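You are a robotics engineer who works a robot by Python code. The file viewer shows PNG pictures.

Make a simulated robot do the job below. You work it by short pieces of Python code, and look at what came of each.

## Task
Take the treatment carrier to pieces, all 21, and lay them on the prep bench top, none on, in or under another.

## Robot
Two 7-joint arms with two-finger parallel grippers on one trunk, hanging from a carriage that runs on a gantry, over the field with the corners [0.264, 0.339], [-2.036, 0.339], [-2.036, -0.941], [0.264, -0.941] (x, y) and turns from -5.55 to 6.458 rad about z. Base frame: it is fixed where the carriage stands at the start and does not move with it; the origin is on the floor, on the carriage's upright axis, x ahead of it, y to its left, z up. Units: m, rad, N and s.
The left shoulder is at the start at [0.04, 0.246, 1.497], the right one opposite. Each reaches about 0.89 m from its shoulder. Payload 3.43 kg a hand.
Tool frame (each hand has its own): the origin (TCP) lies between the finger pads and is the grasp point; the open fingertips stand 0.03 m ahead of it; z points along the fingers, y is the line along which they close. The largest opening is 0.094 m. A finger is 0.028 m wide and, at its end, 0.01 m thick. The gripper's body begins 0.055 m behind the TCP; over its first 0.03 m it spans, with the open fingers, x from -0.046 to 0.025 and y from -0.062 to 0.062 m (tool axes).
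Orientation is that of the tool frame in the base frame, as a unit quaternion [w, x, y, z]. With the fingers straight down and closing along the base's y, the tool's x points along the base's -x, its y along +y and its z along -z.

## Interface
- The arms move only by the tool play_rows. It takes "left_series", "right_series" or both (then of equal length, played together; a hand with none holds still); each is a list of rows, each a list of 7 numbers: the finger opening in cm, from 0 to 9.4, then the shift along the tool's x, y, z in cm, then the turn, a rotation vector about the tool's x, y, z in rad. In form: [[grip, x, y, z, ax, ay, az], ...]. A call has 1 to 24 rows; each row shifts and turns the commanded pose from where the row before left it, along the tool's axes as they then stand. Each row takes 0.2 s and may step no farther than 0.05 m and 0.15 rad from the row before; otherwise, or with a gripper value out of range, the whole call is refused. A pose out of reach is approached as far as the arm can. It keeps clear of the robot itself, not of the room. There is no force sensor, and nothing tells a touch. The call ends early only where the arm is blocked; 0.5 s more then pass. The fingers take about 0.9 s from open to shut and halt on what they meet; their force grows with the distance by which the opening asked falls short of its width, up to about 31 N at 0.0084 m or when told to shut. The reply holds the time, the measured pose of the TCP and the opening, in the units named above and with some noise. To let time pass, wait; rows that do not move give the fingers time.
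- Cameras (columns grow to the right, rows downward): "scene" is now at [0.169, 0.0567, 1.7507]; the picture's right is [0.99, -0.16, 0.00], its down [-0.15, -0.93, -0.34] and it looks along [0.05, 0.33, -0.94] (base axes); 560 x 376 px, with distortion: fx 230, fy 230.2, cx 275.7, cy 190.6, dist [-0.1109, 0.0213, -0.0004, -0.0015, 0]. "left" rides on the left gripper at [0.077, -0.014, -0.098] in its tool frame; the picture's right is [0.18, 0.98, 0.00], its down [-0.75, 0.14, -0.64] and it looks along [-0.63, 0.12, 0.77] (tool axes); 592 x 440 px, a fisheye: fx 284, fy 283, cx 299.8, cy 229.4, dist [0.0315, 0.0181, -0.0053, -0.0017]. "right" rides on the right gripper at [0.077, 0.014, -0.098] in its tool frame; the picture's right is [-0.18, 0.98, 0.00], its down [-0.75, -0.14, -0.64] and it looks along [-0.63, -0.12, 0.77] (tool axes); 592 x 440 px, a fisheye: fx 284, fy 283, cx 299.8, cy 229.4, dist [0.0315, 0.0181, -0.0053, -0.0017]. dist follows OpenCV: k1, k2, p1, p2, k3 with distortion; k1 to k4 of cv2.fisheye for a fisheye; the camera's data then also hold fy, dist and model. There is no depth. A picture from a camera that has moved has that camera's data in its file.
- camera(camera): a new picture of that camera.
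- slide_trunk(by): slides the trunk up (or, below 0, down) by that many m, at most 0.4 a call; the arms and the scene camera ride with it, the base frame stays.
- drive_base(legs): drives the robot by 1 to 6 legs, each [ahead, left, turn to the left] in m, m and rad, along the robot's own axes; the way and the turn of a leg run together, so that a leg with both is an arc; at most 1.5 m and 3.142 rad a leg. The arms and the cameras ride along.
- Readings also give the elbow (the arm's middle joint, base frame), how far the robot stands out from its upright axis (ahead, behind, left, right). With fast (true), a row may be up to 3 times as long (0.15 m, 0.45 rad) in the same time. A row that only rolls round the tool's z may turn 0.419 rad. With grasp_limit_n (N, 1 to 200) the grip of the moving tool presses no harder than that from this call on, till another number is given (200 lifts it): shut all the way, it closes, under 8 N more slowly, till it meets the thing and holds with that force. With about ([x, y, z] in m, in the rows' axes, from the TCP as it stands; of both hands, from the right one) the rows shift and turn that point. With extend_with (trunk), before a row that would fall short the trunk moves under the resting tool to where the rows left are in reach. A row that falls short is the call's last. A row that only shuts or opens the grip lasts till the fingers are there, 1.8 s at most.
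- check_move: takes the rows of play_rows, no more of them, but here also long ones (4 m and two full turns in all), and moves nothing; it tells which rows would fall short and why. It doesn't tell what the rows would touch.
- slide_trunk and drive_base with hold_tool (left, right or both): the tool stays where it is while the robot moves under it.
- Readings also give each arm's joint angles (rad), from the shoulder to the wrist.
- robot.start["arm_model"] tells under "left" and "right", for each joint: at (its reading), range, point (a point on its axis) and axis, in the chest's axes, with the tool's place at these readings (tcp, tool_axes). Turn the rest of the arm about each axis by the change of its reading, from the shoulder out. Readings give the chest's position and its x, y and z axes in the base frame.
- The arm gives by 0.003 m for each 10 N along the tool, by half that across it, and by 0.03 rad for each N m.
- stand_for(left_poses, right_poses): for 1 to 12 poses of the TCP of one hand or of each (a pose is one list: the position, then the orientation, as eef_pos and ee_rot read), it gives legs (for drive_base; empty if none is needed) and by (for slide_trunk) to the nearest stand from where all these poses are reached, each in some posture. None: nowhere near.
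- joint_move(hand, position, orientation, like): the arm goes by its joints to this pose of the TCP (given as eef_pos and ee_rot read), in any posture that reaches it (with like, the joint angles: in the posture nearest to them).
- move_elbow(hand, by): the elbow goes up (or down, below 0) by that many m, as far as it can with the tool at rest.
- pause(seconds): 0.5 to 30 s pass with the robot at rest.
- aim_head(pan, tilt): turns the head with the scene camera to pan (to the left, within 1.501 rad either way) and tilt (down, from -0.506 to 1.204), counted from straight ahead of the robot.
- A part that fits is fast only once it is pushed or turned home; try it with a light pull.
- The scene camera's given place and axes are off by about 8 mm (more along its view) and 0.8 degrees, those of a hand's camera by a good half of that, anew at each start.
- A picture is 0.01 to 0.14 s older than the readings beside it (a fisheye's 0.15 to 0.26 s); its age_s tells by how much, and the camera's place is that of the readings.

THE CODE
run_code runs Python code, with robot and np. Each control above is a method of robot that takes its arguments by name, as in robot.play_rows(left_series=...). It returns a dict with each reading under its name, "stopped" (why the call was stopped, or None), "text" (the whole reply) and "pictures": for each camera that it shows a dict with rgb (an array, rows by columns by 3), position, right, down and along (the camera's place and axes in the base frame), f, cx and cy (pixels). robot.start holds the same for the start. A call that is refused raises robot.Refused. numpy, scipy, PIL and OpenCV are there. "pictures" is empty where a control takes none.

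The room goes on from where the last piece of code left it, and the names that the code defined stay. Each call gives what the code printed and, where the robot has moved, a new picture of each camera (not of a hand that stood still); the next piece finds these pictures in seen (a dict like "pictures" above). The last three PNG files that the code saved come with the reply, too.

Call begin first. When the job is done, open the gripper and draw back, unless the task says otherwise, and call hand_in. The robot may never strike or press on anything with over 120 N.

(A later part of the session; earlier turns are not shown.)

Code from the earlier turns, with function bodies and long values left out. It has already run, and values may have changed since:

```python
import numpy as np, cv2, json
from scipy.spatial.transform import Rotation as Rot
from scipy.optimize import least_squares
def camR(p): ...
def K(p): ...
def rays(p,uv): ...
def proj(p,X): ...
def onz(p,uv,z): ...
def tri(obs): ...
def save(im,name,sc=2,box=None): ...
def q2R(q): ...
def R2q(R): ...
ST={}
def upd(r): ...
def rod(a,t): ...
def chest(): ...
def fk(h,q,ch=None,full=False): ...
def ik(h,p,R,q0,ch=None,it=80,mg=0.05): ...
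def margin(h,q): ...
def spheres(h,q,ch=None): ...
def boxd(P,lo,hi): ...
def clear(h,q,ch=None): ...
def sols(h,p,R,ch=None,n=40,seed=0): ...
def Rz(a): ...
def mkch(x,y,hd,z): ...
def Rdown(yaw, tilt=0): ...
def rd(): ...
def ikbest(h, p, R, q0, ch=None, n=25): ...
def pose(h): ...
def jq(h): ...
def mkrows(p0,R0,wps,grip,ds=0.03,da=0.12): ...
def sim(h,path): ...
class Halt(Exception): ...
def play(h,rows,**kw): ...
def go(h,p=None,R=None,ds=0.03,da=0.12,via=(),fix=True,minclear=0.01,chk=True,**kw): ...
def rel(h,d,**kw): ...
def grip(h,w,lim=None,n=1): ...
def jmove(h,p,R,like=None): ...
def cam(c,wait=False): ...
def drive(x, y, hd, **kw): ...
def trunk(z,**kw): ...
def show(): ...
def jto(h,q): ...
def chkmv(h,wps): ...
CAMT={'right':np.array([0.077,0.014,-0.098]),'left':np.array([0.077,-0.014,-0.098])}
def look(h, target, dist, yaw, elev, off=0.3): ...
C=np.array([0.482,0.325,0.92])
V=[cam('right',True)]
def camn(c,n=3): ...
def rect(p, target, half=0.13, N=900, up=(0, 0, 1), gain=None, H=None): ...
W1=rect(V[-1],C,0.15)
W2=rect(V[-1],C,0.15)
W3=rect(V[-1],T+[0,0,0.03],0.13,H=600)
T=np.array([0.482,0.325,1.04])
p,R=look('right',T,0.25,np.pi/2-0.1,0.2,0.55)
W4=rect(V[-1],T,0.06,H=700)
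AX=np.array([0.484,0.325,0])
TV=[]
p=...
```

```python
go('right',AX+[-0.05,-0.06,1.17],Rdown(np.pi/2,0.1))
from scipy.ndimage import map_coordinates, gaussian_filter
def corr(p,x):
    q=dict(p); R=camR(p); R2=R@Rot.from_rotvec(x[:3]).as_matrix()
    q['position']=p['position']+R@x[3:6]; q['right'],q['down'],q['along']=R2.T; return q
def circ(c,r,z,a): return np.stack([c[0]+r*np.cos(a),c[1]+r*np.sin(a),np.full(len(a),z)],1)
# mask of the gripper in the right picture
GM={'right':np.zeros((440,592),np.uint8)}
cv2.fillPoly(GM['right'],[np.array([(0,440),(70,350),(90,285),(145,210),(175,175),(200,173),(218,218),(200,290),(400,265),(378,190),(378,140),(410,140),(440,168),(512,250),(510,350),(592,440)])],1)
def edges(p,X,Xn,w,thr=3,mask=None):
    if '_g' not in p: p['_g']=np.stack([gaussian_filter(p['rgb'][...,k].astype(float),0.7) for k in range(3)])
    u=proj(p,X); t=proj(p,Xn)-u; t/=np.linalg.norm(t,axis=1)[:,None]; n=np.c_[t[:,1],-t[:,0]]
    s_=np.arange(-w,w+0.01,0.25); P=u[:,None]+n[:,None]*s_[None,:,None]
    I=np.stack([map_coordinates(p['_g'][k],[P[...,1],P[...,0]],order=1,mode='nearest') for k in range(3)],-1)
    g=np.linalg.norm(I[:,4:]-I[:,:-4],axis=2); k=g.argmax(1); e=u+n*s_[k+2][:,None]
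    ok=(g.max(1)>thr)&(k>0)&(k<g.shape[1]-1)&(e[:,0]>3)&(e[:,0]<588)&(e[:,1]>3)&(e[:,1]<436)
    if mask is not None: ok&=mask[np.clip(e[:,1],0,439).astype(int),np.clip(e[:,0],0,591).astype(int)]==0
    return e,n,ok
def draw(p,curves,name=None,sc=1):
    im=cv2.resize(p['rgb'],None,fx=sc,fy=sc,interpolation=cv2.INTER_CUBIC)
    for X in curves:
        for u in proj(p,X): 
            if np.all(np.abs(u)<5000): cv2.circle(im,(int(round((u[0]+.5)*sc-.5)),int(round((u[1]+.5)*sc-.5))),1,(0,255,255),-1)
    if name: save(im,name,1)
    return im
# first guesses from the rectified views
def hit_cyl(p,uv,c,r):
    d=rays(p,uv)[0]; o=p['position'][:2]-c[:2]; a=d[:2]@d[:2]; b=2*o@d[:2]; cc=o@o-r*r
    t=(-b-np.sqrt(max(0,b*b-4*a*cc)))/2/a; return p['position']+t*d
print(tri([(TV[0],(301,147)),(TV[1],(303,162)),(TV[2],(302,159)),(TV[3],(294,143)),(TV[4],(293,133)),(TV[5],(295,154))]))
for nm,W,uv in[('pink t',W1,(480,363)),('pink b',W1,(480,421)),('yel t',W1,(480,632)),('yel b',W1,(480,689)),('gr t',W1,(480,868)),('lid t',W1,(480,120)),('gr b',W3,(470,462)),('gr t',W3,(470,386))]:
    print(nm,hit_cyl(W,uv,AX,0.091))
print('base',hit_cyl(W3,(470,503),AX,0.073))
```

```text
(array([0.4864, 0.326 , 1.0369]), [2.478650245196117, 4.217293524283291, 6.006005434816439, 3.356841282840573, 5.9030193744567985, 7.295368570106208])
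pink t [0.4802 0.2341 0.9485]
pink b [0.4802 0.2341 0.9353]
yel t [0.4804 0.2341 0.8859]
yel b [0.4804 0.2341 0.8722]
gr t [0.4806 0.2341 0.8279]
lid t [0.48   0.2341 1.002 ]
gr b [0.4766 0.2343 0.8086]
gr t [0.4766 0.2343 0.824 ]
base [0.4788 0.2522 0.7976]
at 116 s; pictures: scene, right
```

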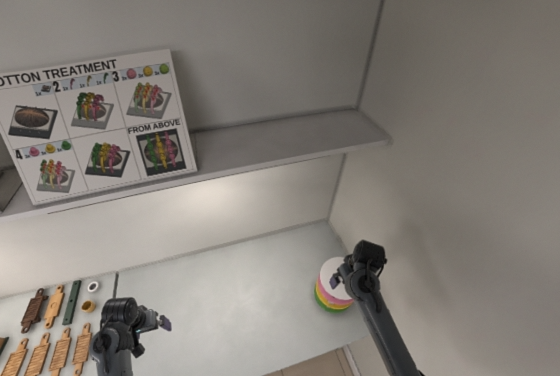

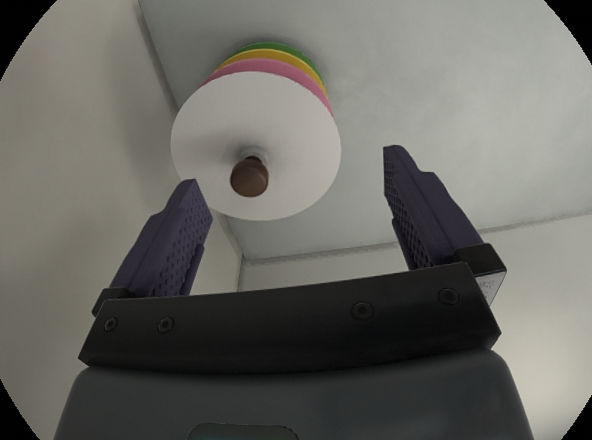

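```python
TV.append(camn('right'))
names=['cx','cy','rl','zl','rt','zp','zy','zg','th','rb','zb','rk','zk']
g0=dict(cx=.486,cy=.326,rl=.091,zl=1.003,rt=.091,zp=.949,zy=.886,zg=.824,th=.014,rb=.073,zb=.798,rk=.0175,zk=1.037)
def front(p,span,n=30):
    a0=np.arctan2(p['position'][1]-.326,p['position'][0]-.486); return a0+np.linspace(-span,span,n)
full=np.linspace(0,2*np.pi,60,endpoint=False)
items=[]
for p in TV: items.append((p,lambda g:(g['rl'],g['zl']),full))
for p in (V[1],V[2]):
    items+= [(p,lambda g:(g['rt'],g['zp']),front(p,1.0)),(p,lambda g:(g['rt'],g['zp']-g['th']),front(p,1.0)),(p,lambda g:(g['rt'],g['zy']-g['th']),front(p,1.0)),(p,lambda g:(g['rt'],g['zg']-g['th']),front(p,1.0))]
for p in (V[0],):
    items+= [(p,lambda g:(g['rt'],g['zp']-g['th']),front(p,1.0)),(p,lambda g:(g['rt'],g['zy']-g['th']),front(p,1.0)),(p,lambda g:(g['rt'],g['zg']-g['th']),front(p,1.0))]
p=V[3]; items+=[(p,lambda g:(g['rt'],g['zy']),front(p,1.0)),(p,lambda g:(g['rt'],g['zg']-g['th']),front(p,1.0)),(p,lambda g:(g['rb'],g['zb']),front(p,.9))]
p=V[4]; items+=[(p,lambda g:(g['rt'],g['zp']-g['th']),front(p,1.0)),(p,lambda g:(g['rl'],g['zl']),front(p,1.0)+np.pi)]
for p in(TV[0],TV[6]): items+=[(p,lambda g:(g['rt'],g['zp']-g['th']),front(p,.5,15)),(p,lambda g:(g['rt'],g['zg']-g['th']),front(p,.5,15))]
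x=np.r_[np.zeros(6),[g0[k] for k in names]]; x0=x.copy()
def model(x,it,da=0):
    g=dict(zip(names,x[6:])); r_,z=it[1](g); return circ((g['cx'],g['cy']),r_,z,it[2]+da)
for w in(9,7,5,4,3,2.5):
    ob=[]
    for it in items:
        pc=corr(it[0],x); e,n,ok=edges(pc,model(x,it),model(x,it,0.01),w,3,GM['right']); it[0]['_g']=pc['_g']; ob.append((e,n,ok))
    def res(x):
        out=[((proj(corr(it[0],x),model(x,it))-e)*n).sum(1)[ok] for it,(e,n,ok) in zip(items,ob)]
        return np.r_[np.concatenate(out),x[:3]/0.01,x[3:6]/0.004,(x[6:]-x0[6:])/0.02]
    sol=least_squares(res,x,loss='soft_l1',f_scale=0.7,x_scale=0.01); x=sol.x
    print(w,np.median(np.abs(sol.fun)).round(3),x[:6],{k:round(v,4) for k,v in zip(names,x[6:])})
XC={'right':x[:6].copy(),'left':np.zeros(6)}; G=dict(zip(names,x[6:]))
ims=[draw(corr(p,x),[model(x,it) for it in items if it[0] is p],sc=2)[0:560,280:900] for p in (TV[0],TV[2],TV[5],V[1],V[3],V[4])]
save(np.vstack([np.hstack(ims[:3]),np.hstack(ims[3:])]),'a.png',1)
```

```text
9 0.562 [ 0.0291  0.0105 -0.0095  0.0037  0.0087  0.0073] {'cx': np.float64(0.483), 'cy': np.float64(0.3264), 'rl': np.float64(0.0896), 'zl': np.float64(1.0032), 'rt': np.float64(0.0893), 'zp': np.float64(0.9525), 'zy': np.float64(0.8898), 'zg': np.float64(0.8264), 'th': np.float64(0.0137), 'rb': np.float64(0.0664), 'zb': np.float64(0.7999), 'rk': np.float64(0.0175), 'zk': np.float64(1.037)}
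7 0.546 [ 0.0308  0.0126 -0.0089  0.0031  0.0094  0.0073] {'cx': np.float64(0.483), 'cy': np.float64(0.3264), 'rl': np.float64(0.0896), 'zl': np.float64(1.0034), 'rt': np.float64(0.0897), 'zp': np.float64(0.9528), 'zy': np.float64(0.8901), 'zg': np.float64(0.8266), 'th': np.float64(0.0137), 'rb': np.float64(0.0675), 'zb': np.float64(0.8003), 'rk': np.float64(0.0175), 'zk': np.float64(1.037)}
5 0.502 [ 0.0243  0.0105 -0.0094  0.0036  0.0077  0.0064] {'cx': np.float64(0.483), 'cy': np.float64(0.3264), 'rl': np.float64(0.0897), 'zl': np.float64(1.0037), 'rt': np.float64(0.0896), 'zp': np.float64(0.9524), 'zy': np.float64(0.8897), 'zg': np.float64(0.8264), 'th': np.float64(0.0136), 'rb': np.float64(0.0707), 'zb': np.float64(0.8011), 'rk': np.float64(0.0175), 'zk': np.float64(1.037)}
4 0.467 [ 0.02    0.009  -0.0085  0.0039  0.0067  0.0061] {'cx': np.float64(0.483), 'cy': np.float64(0.3264), 'rl': np.float64(0.0896), 'zl': np.float64(1.004), 'rt': np.float64(0.0895), 'zp': np.float64(0.9523), 'zy': np.float64(0.8896), 'zg': np.float64(0.8265), 'th': np.float64(0.0136), 'rb': np.float64(0.0675), 'zb': np.float64(0.8005), 'rk': np.float64(0.0175), 'zk': np.float64(1.037)}
3 0.481 [ 0.0193  0.0085 -0.0088  0.0041  0.0064  0.0061] {'cx': np.float64(0.483), 'cy': np.float64(0.3264), 'rl': np.float64(0.0896), 'zl': np.float64(1.0038), 'rt': np.float64(0.0894), 'zp': np.float64(0.9521), 'zy': np.float64(0.8895), 'zg': np.float64(0.8266), 'th': np.float64(0.0136), 'rb': np.float64(0.0686), 'zb': np.float64(0.8005), 'rk': np.float64(0.0175), 'zk': np.float64(1.037)}
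2.5 0.489 [ 0.0191  0.0083 -0.0088  0.0042  0.0063  0.0061] {'cx': np.float64(0.483), 'cy': np.float64(0.3264), 'rl': np.float64(0.0897), 'zl': np.float64(1.0037), 'rt': np.float64(0.0895), 'zp': np.float64(0.9521), 'zy': np.float64(0.8895), 'zg': np.float64(0.8266), 'th': np.float64(0.0136), 'rb': np.float64(0.0663), 'zb': np.float64(0.7998), 'rk': np.float64(0.0175), 'zk': np.float64(1.037)}
at 117 s; pictures: scene, a.png
```

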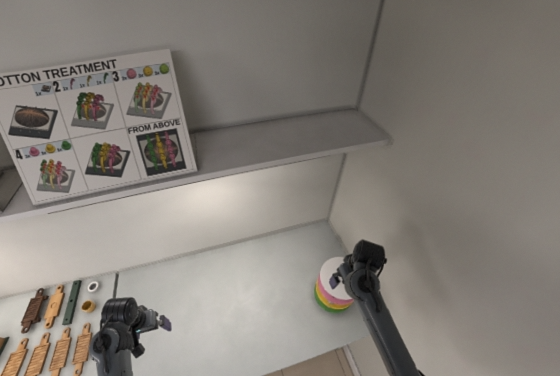

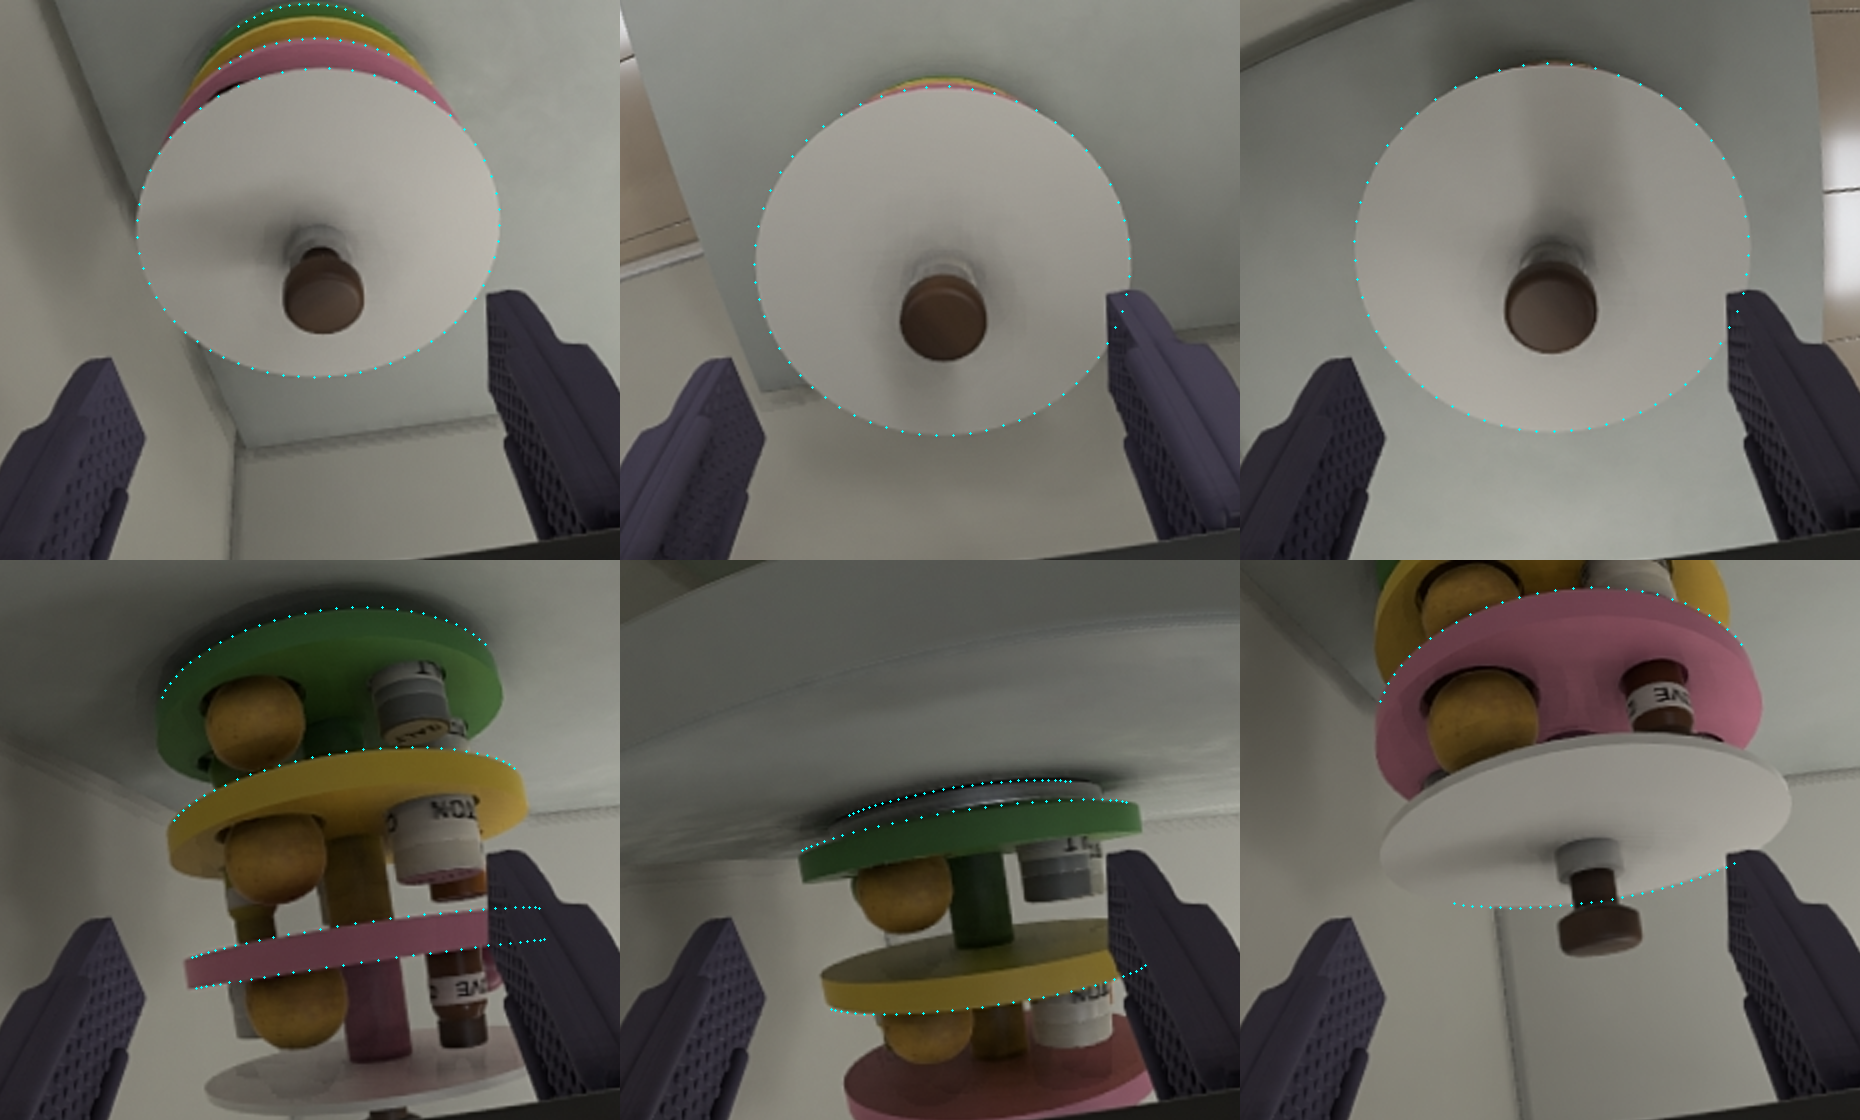

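```python
p=TV[6]; t,R=pose('right')
save(p,'a.png',6,(150,120,450,260))
def intool(p,uv,yv):
    o=R.T@(p['position']-t); d=R.T@rays(p,uv)[0]; return o+d*(yv-o[1])/d[1]
for nm,pp in(('nom',p),('cor',corr(p,XC['right']))):
    print(nm,R.T@(pp['position']-t))
    for uv,yv in[((194.5,179),-.047),((213,218),-.047),((383.5,146.5),.047),((385,194),.047)]: print('  ',intool(pp,uv,yv))
AX=np.array([G['cx'],G['cy'],0])
W4c=rect(corr(V[4],XC['right']),[AX[0],AX[1],1.03],0.045,H=700); 
im=W4c['rgb'].copy()
for z in np.arange(1.0,1.061,0.01):
    u=proj(W4c,[AX+[0,0,z]])[0]; cv2.line(im,(int(u[0])-300,int(u[1])),(int(u[0])+300,int(u[1])),(255,0,0),1); cv2.putText(im,f'{z:.2f}',(40,int(u[1])),0,0.7,(255,0,0),2)
cv2.line(im,(450,0),(450,700),(0,0,255),1)
save(im,'b.png',1)
```

```text
nom [ 0.0754  0.0147 -0.0974]
   [ 0.0216 -0.047   0.0171]
   [-0.0035 -0.047   0.0182]
   [0.0113 0.047  0.039 ]
   [-0.0184  0.047   0.0381]
cor [ 0.0661  0.0172 -0.0967]
   [ 0.0105 -0.047   0.0259]
   [-0.0164 -0.047   0.0282]
   [0.0119 0.047  0.025 ]
   [-0.0136  0.047   0.0234]
at 117 s; pictures: a.png, b.png
```

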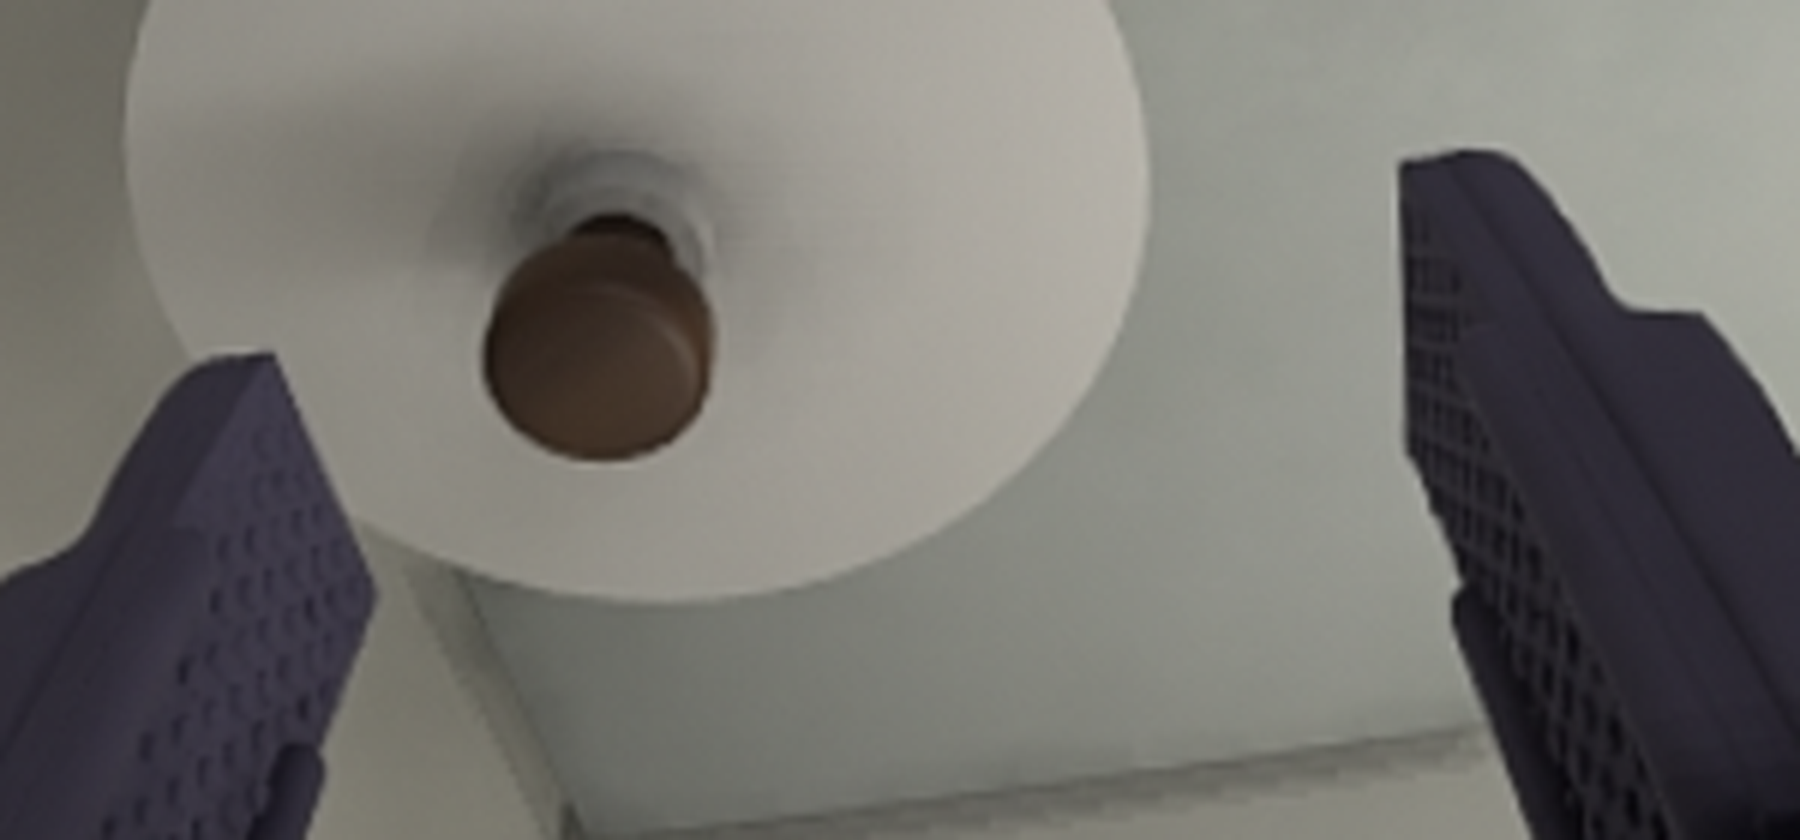

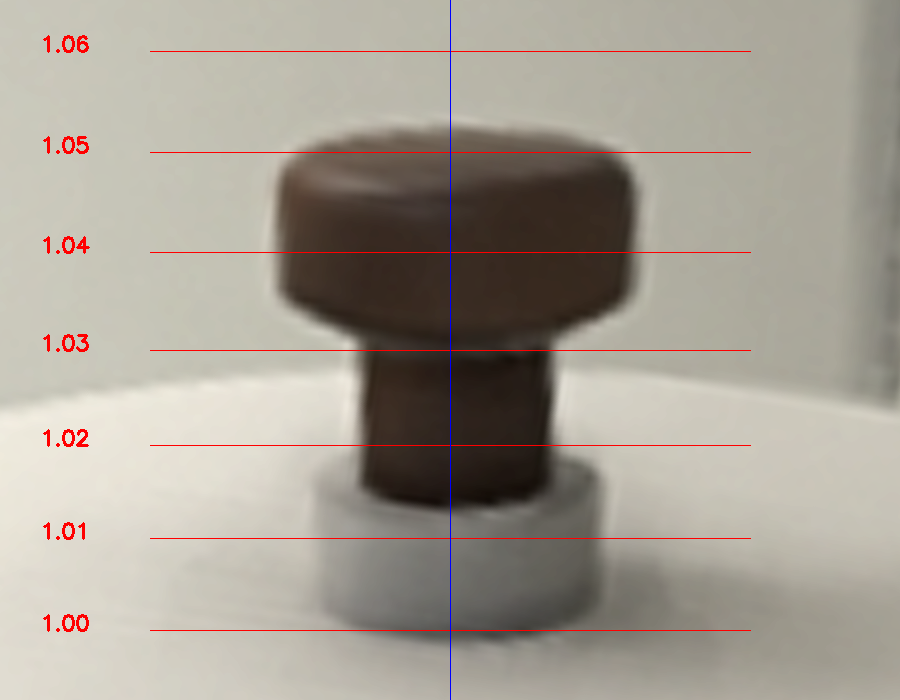

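```python
def nomcam(h):
    sg=1 if h=='right' else -1
    p=robot.start['pictures'][h]; Rt=q2R(robot.start[h+'_ee_rot']); t=np.array(robot.start[h+'_eef_pos'])
    q=dict(p); q['position']=Rt.T@(p['position']-t)
    for k in('right','down','along'): q[k]=Rt.T@p[k]
    return q
NC={h:nomcam(h) for h in('left','right')}
print(NC['right']['position'],NC['right']['along'],NC['right']['right'])
NC['right']['position']=CAMT['right'].copy(); NC['left']['position']=CAMT['left'].copy()
FT=np.array([(150+272/6-.4,120+353/6-.4),(150+377/6-.4,120+590/6-.4),(150+1398/6-.4,120+162/6-.4),(150+1408/6-.4,120+452/6-.4)])
def ftres(x,wx=0.0135,zt=0.03):
    X=np.array([[wx,-.047,zt],[-wx,-.047,zt],[wx,.047,zt],[-wx,.047,zt]])
    return (proj(corr(NC['right'],x),X)-FT).ravel()
print(ftres(x))
xs=x.copy()
for w in(3,2.5):
    ob=[]
    for it in items:
        pc=corr(it[0],x); e,n,ok=edges(pc,model(x,it),model(x,it,0.01),w,3,GM['right']); ob.append((e,n,ok))
    def res2(y):
        x=y[:-2]
        out=[((proj(corr(it[0],x),model(x,it))-e)*n).sum(1)[ok] for it,(e,n,ok) in zip(items,ob)]
        return np.r_[np.concatenate(out)*0.25,ftres(x,y[-2],y[-1])*1.5,(y[-2]-.014)/.001,(y[-1]-.03)/.001,x[:3]/0.01,x[3:6]/0.004,(x[6:]-x0[6:])/0.02]
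    sol=least_squares(res2,np.r_[x,.014,.03],loss='soft_l1',f_scale=0.5,x_scale=0.01); x=sol.x[:-2]
    print(w,np.median(np.abs(sol.fun)).round(3)*4,x[:6],sol.x[-2:],{k:round(float(v),4) for k,v in zip(names,x[6:])},ftres(x,*sol.x[-2:]))
XC['right']=x[:6].copy(); G=dict(zip(names,x[6:])); AX=np.array([G['cx'],G['cy'],0])
def hc(h,n=3): return corr(camn(h,n),XC[h])
```

```text
[ 0.0771  0.0136 -0.0974] [-0.6316 -0.1172  0.7664] [-0.1855  0.9826 -0.0026]
[ 1.4928 -6.2693  1.0481 -4.4832 -1.7721 -5.4417 -2.2021 -6.7157]
3 0.484 [ 0.0102  0.0076 -0.0075  0.0041  0.0027  0.0069] [0.0133 0.0284] {'cx': 0.4831, 'cy': 0.3264, 'rl': 0.0895, 'zl': 1.0029, 'rt': 0.0882, 'zp': 0.9504, 'zy': 0.8882, 'zg': 0.8257, 'th': 0.0136, 'rb': 0.0675, 'zb': 0.7995, 'rk': 0.0175, 'zk': 1.037} [-0.0028 -0.3507  0.042   0.8483  0.2208  0.0811 -0.5701 -1.5441]
2.5 0.472 [ 0.0098  0.0079 -0.0079  0.0041  0.0024  0.0071] [0.0134 0.0288] {'cx': 0.4831, 'cy': 0.3264, 'rl': 0.0894, 'zl': 1.0027, 'rt': 0.0882, 'zp': 0.9502, 'zy': 0.888, 'zg': 0.8257, 'th': 0.0135, 'rb': 0.0705, 'zb': 0.7998, 'rk': 0.0175, 'zk': 1.037} [-0.019  -0.4038  0.0695  0.925   0.1947  0.1217 -0.6241 -1.3664]
at 117 s; pictures: none, as the robot has not moved
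```

```python
trunk(1.58)
T=AX+[0,0,0.99]
p,R=look('left',T,0.31,0.45,0.12,0.45); print(p,p+R@CAMT['left'])
q,ok=ikbest('left',p,R,jq('left')); print(q,ok)
go('left',p,R)
go('right',AX+[0,0,1.11],Rdown(np.pi/2))
show()
LO=hc('left'); save(rect(LO,AX+[0,0,0.99],0.15),'a.png',1)
```

```text
[0.3116 0.2591 1.0391] [0.206  0.1926 1.0271]
[ 0.3463 -0.0824 -0.9607  1.0203 -0.2887 -0.2414  0.1756] True
left [0.3102 0.259  1.0385] open 0.0939 q [ 0.267 -0.136 -0.784  1.03  -0.353 -0.297  0.005] clear (0.19298358662921525, 'bench')
right [0.4826 0.3269 1.1096] open 0.094 q [ 0.309  0.148  0.093  1.407  0.614 -1.761 -0.735] clear (0.07821264098473116, 'wx')
base [0.1003, -0.1875, 1.576] chest z 1.5791 t 125.8
at 126 s; pictures: scene, right, left, a.png
```

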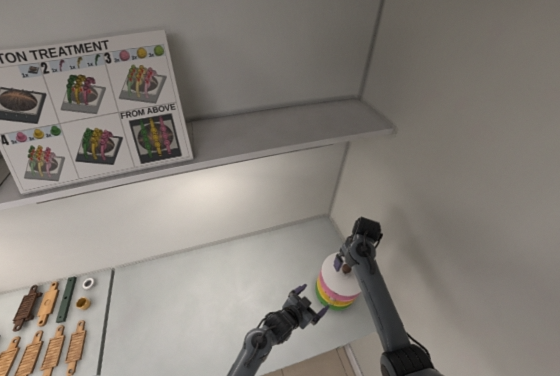

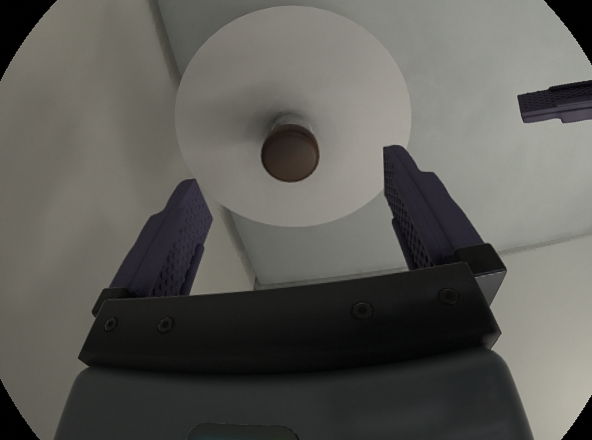

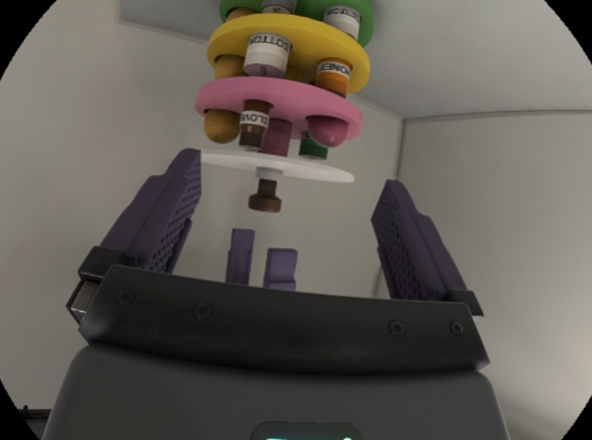

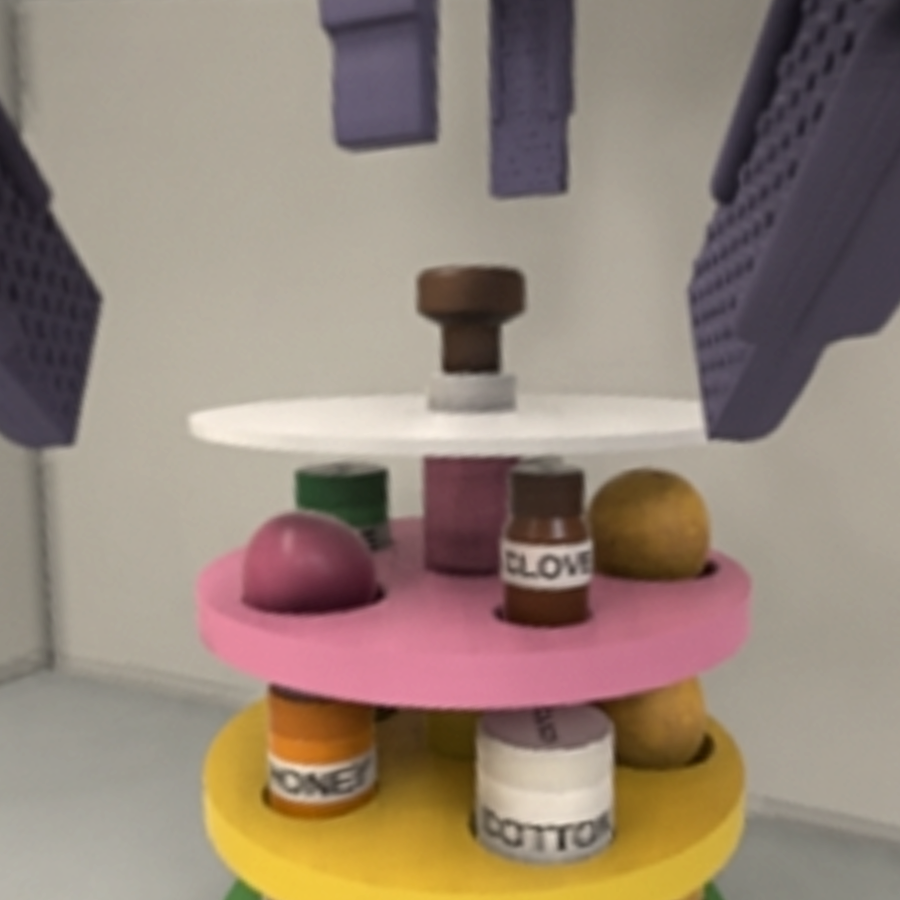

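```python
grip('right',6.0)
go('right',AX+[0,0,1.09],Rdown(0.3))
go('right',AX+[0,0,1.056],Rdown(0.3),ds=0.01)
La=hc('left'); Ra=hc('right')
print(grip('right',0,lim=4)); play('right',[[0,0,0,0,0,0,0]]*4); print(ST['right_opening'],pose('right')[0])
Lb=hc('left')
rel('right',[0,0,0.004],ds=0.001); print(pose('right')[0],ST['right_opening'])
Lc=hc('left')
def strip(ps,T,half,N=600,H=None): return np.hstack([rect(p,T,half,N,H=H)['rgb'] for p in ps])
save(strip([La,Lb,Lc],AX+[0,0,1.0],0.075),'a.png',1)
```

```text
0.035
0.035 [0.4825 0.3263 1.0546]
[0.482  0.3255 1.0571] 0.0353
at 140 s; pictures: scene, right, a.png
```

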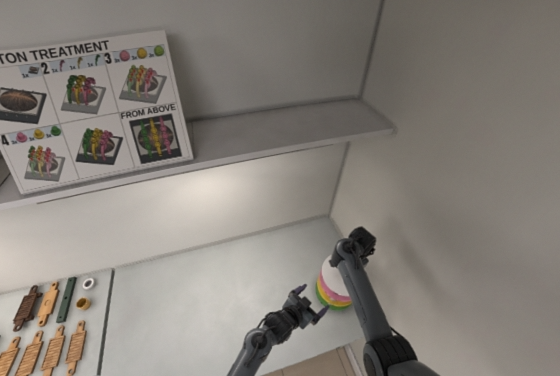

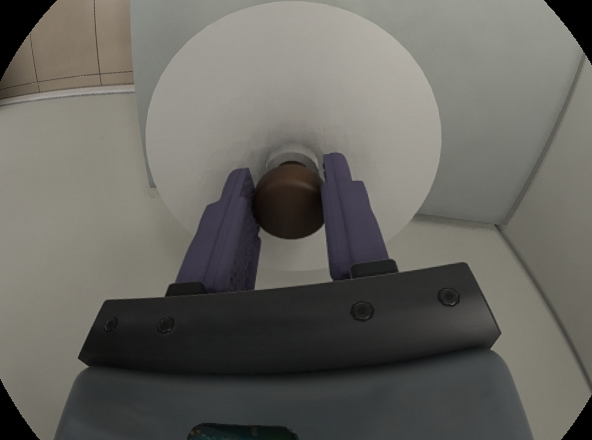

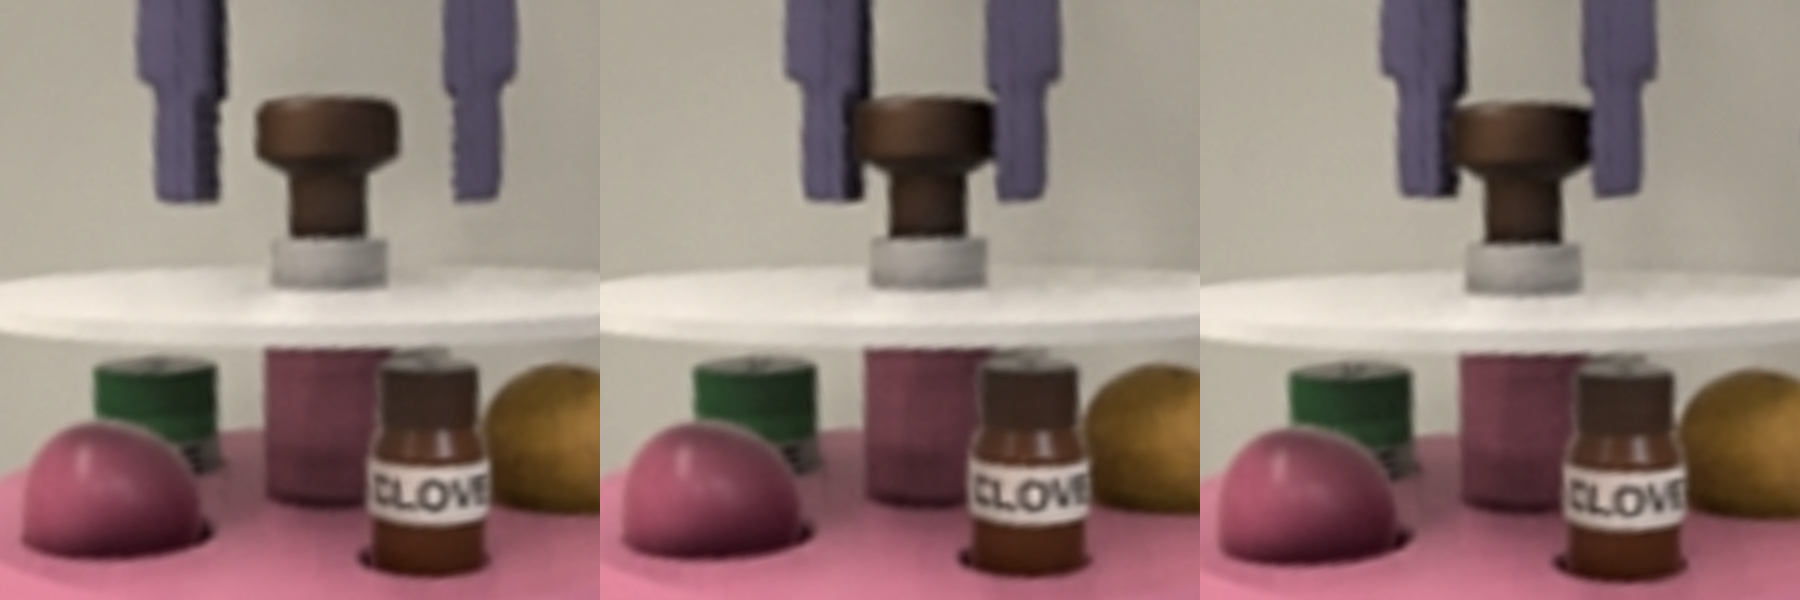

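```python
ps=[];qs=[]
for i in range(6): rd(); ps.append(pose('right')[0]); qs.append(Rot.from_matrix(pose('right')[1]@Rdown(0.3).T).as_rotvec())
print(np.mean(ps,0),np.std(ps,0),np.mean(qs,0),np.std(qs,0))
def same(p,ref):
    q=dict(ref); q['rgb']=p['rgb']; q.pop('_g',None); return q
grip('right',0,lim=10); play('right',[[0,0,0,0,0,0,0]]*3)
Ld=same(hc('left'),La); Rd=hc('right')
play('right',[[0,0,0,0,0,0,-0.05]]*6)
print(pose('right')[0],Rot.from_matrix(pose('right')[1]@Rdown(0).T).as_rotvec(),ST['right_opening'])
Le=same(hc('left'),La); Re=hc('right')
save(strip([Ld,Le],AX+[0,0,0.98],0.11,800),'a.png',1)
save(np.hstack([Rd['rgb'][130:270,220:370],Re['rgb'][130:270,220:370]]),'b.png',4)
```

```text
[0.482  0.3255 1.0573] [0. 0. 0.] [ 0.0043 -0.0014  0.0053] [0. 0. 0.]
[0.4827 0.3263 1.0574] [-0.0041 -0.0041  0.6049] 0.0348
at 148 s; pictures: scene, right, a.png, b.png
```

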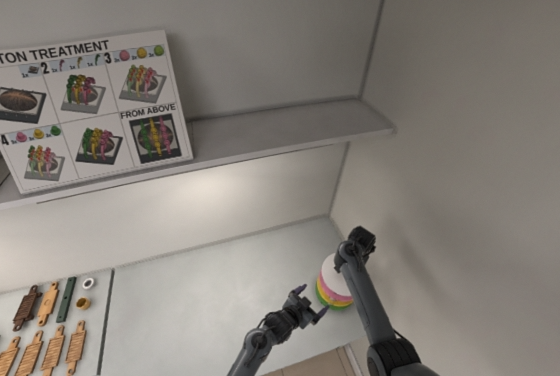

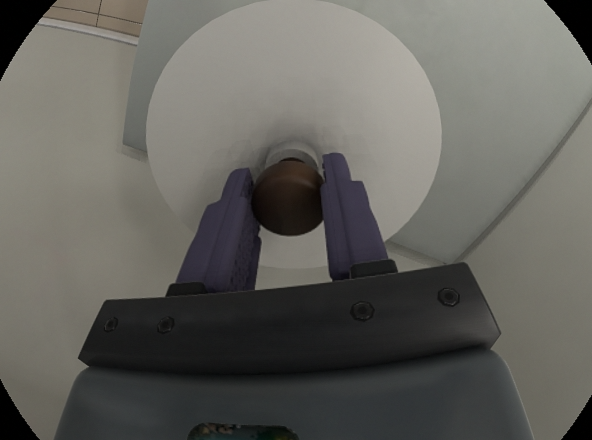

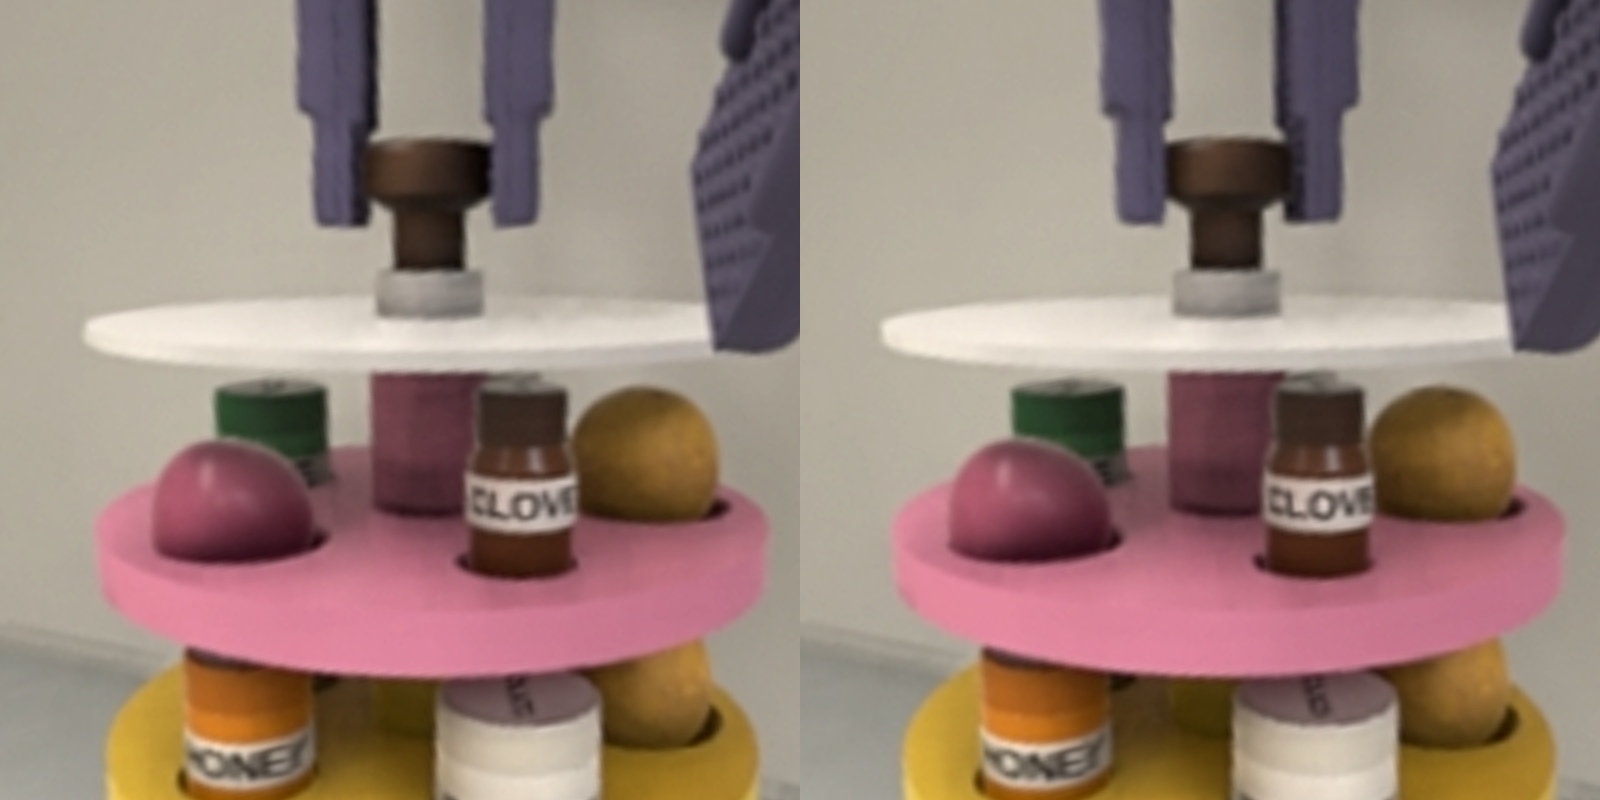

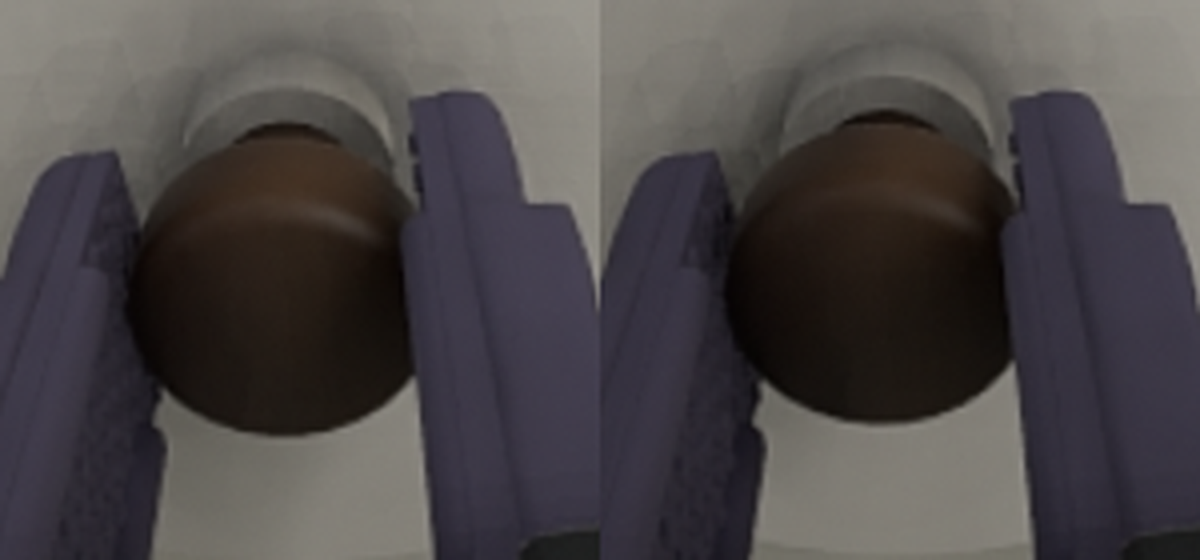

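```python
def enh(im,box,sc=5):
    g=im[box[1]:box[3],box[0]:box[2]].astype(float).mean(2); g=gaussian_filter(g,0.6); b=gaussian_filter(g,5)
    return cv2.resize(np.clip(128+(g-b)/(b+8)*1500,0,255).astype(np.uint8),None,fx=sc,fy=sc,interpolation=cv2.INTER_CUBIC)
Re=hc('right',10)
play('right',[[0,0,0,0.01,0,0,-0.1]]*0+[[0,0,0,0,0,0,-0.1]]*6)
Rf=hc('right',10); Lf=same(hc('left'),La)
play('right',[[0,0,0,0,0,0,-0.1]]*6)
Rg=hc('right',10); Lg=same(hc('left'),La)
print(pose('right')[0],Rot.from_matrix(pose('right')[1]@Rdown(0).T).as_rotvec(),ST['right_opening'])
save(strip([Le,Lf,Lg],AX+[0,0,1.01],0.06),'a.png',1)
save(np.hstack([enh(p['rgb'],(240,145,340,245)) for p in(Re,Rf,Rg)]),'b.png',1)
```

```text
[0.4833 0.3253 1.0576] [-0.0046 -0.0069  1.8046] 0.0348
at 153 s; pictures: scene, right, a.png, b.png
```

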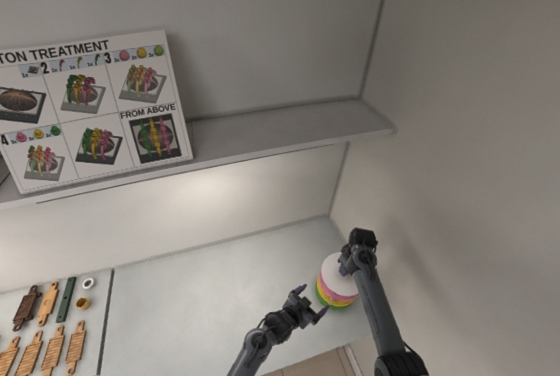

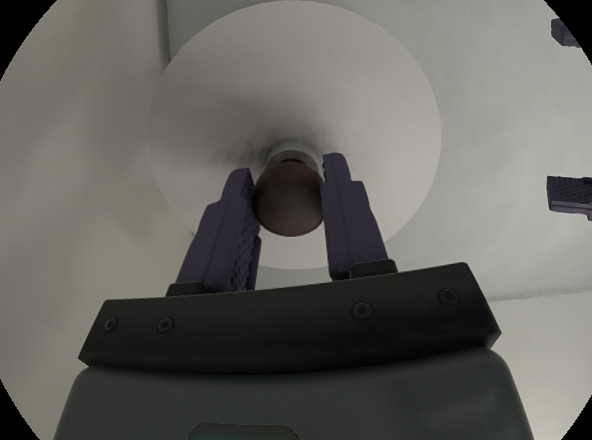

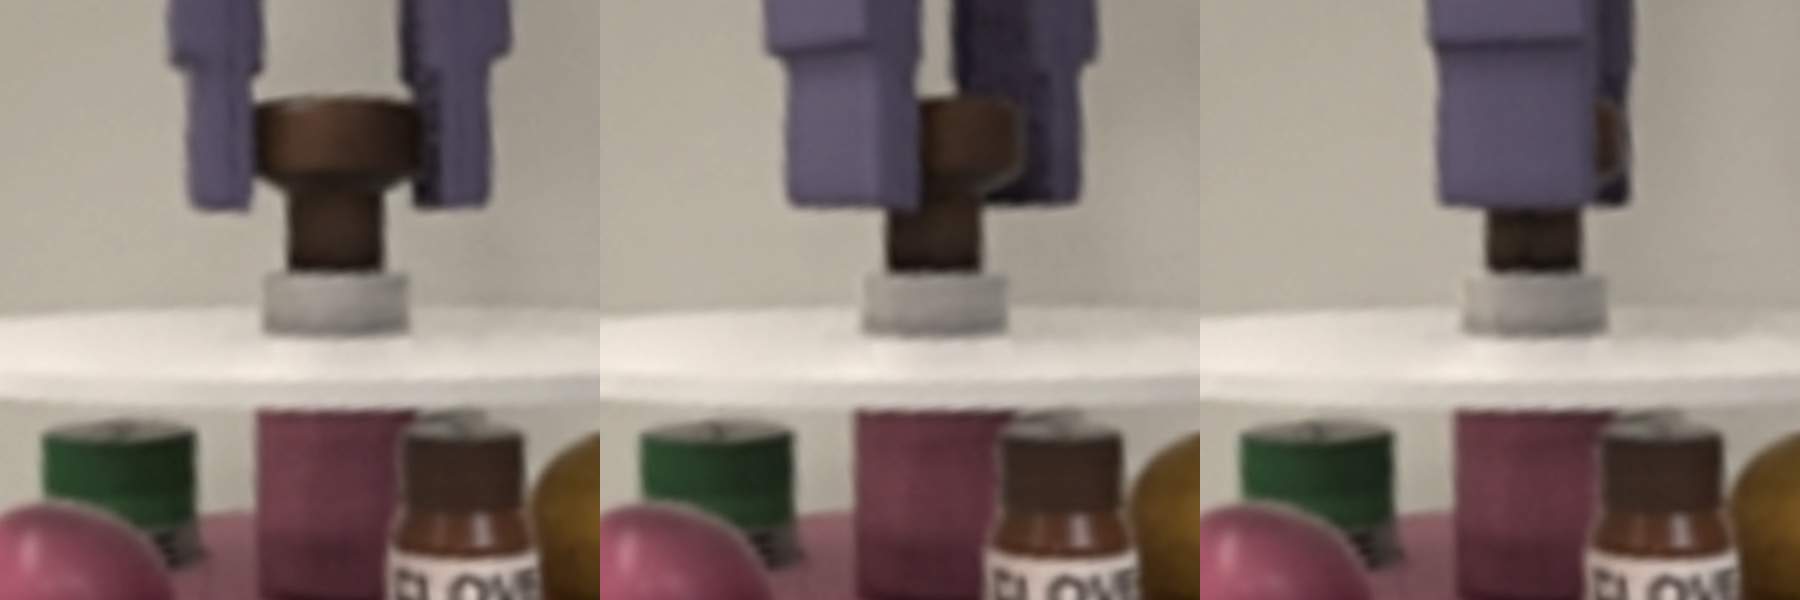

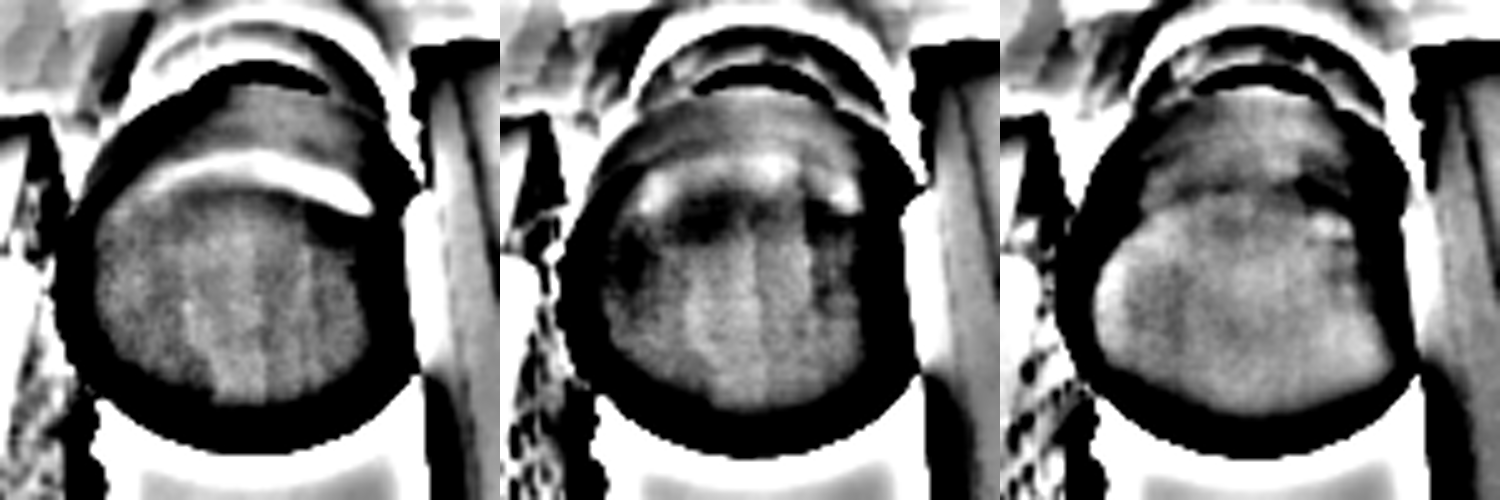

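```python
grip('right',6.0)
go('right',AX+[0,0,1.10],Rdown(1.8),fix=False)
go('right',AX+[0,0,1.10],Rdown(0.3))
Lh=same(hc('left',8),La); Rh=hc('right',10)
def ortho(p,c,z,half,N=500):
    u,v=np.meshgrid(np.linspace(-half,half,N),np.linspace(half,-half,N))
    X=np.stack([c[0]+u.ravel(),c[1]+v.ravel(),np.full(N*N,z)],1); m=proj(p,X).reshape(N,N,2).astype(np.float32)
    return cv2.remap(p['rgb'],m[...,0],m[...,1],cv2.INTER_CUBIC)
def grain(p,z=1.048):
    g=ortho(p,AX,z,0.022,360).astype(float)[...,0]; g=gaussian_filter(g,2); b=gaussian_filter(g,14)
    return np.clip(128+(g-b)/(b+8)*1800,0,255).astype(np.uint8)
save(np.hstack([grain(corr(TV[i],XC['right'])) for i in(1,2,3,4)]+[grain(Rh)]),'a.png',1)
def prof(p,dx=0.0):
    W=rect(p,AX+[0,0,1.025],0.04,400,gain=1); return W['rgb'].astype(float)
A_,B_=prof(La),prof(Lh)
def edge_y(A,y0,y1,x0=195,x1=245):
    g=np.abs(np.diff(A[:,x0:x1].mean((1,2))))[y0:y1]; g=np.maximum(g-g.max()*0.3,0); return y0+(g*np.arange(len(g))).sum()/g.sum()
save(np.hstack([A_,B_,np.clip(128+(B_-A_)*3,0,255)]).astype(np.uint8),'b.png',1.4)
for A in(A_,B_): print(edge_y(A,50,110),edge_y(A,225,275))
```

```text
72.21246633752244 247.24615745629472
71.16874150389927 246.7095521023766
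at 159 s; pictures: scene, right, a.png, b.png
```

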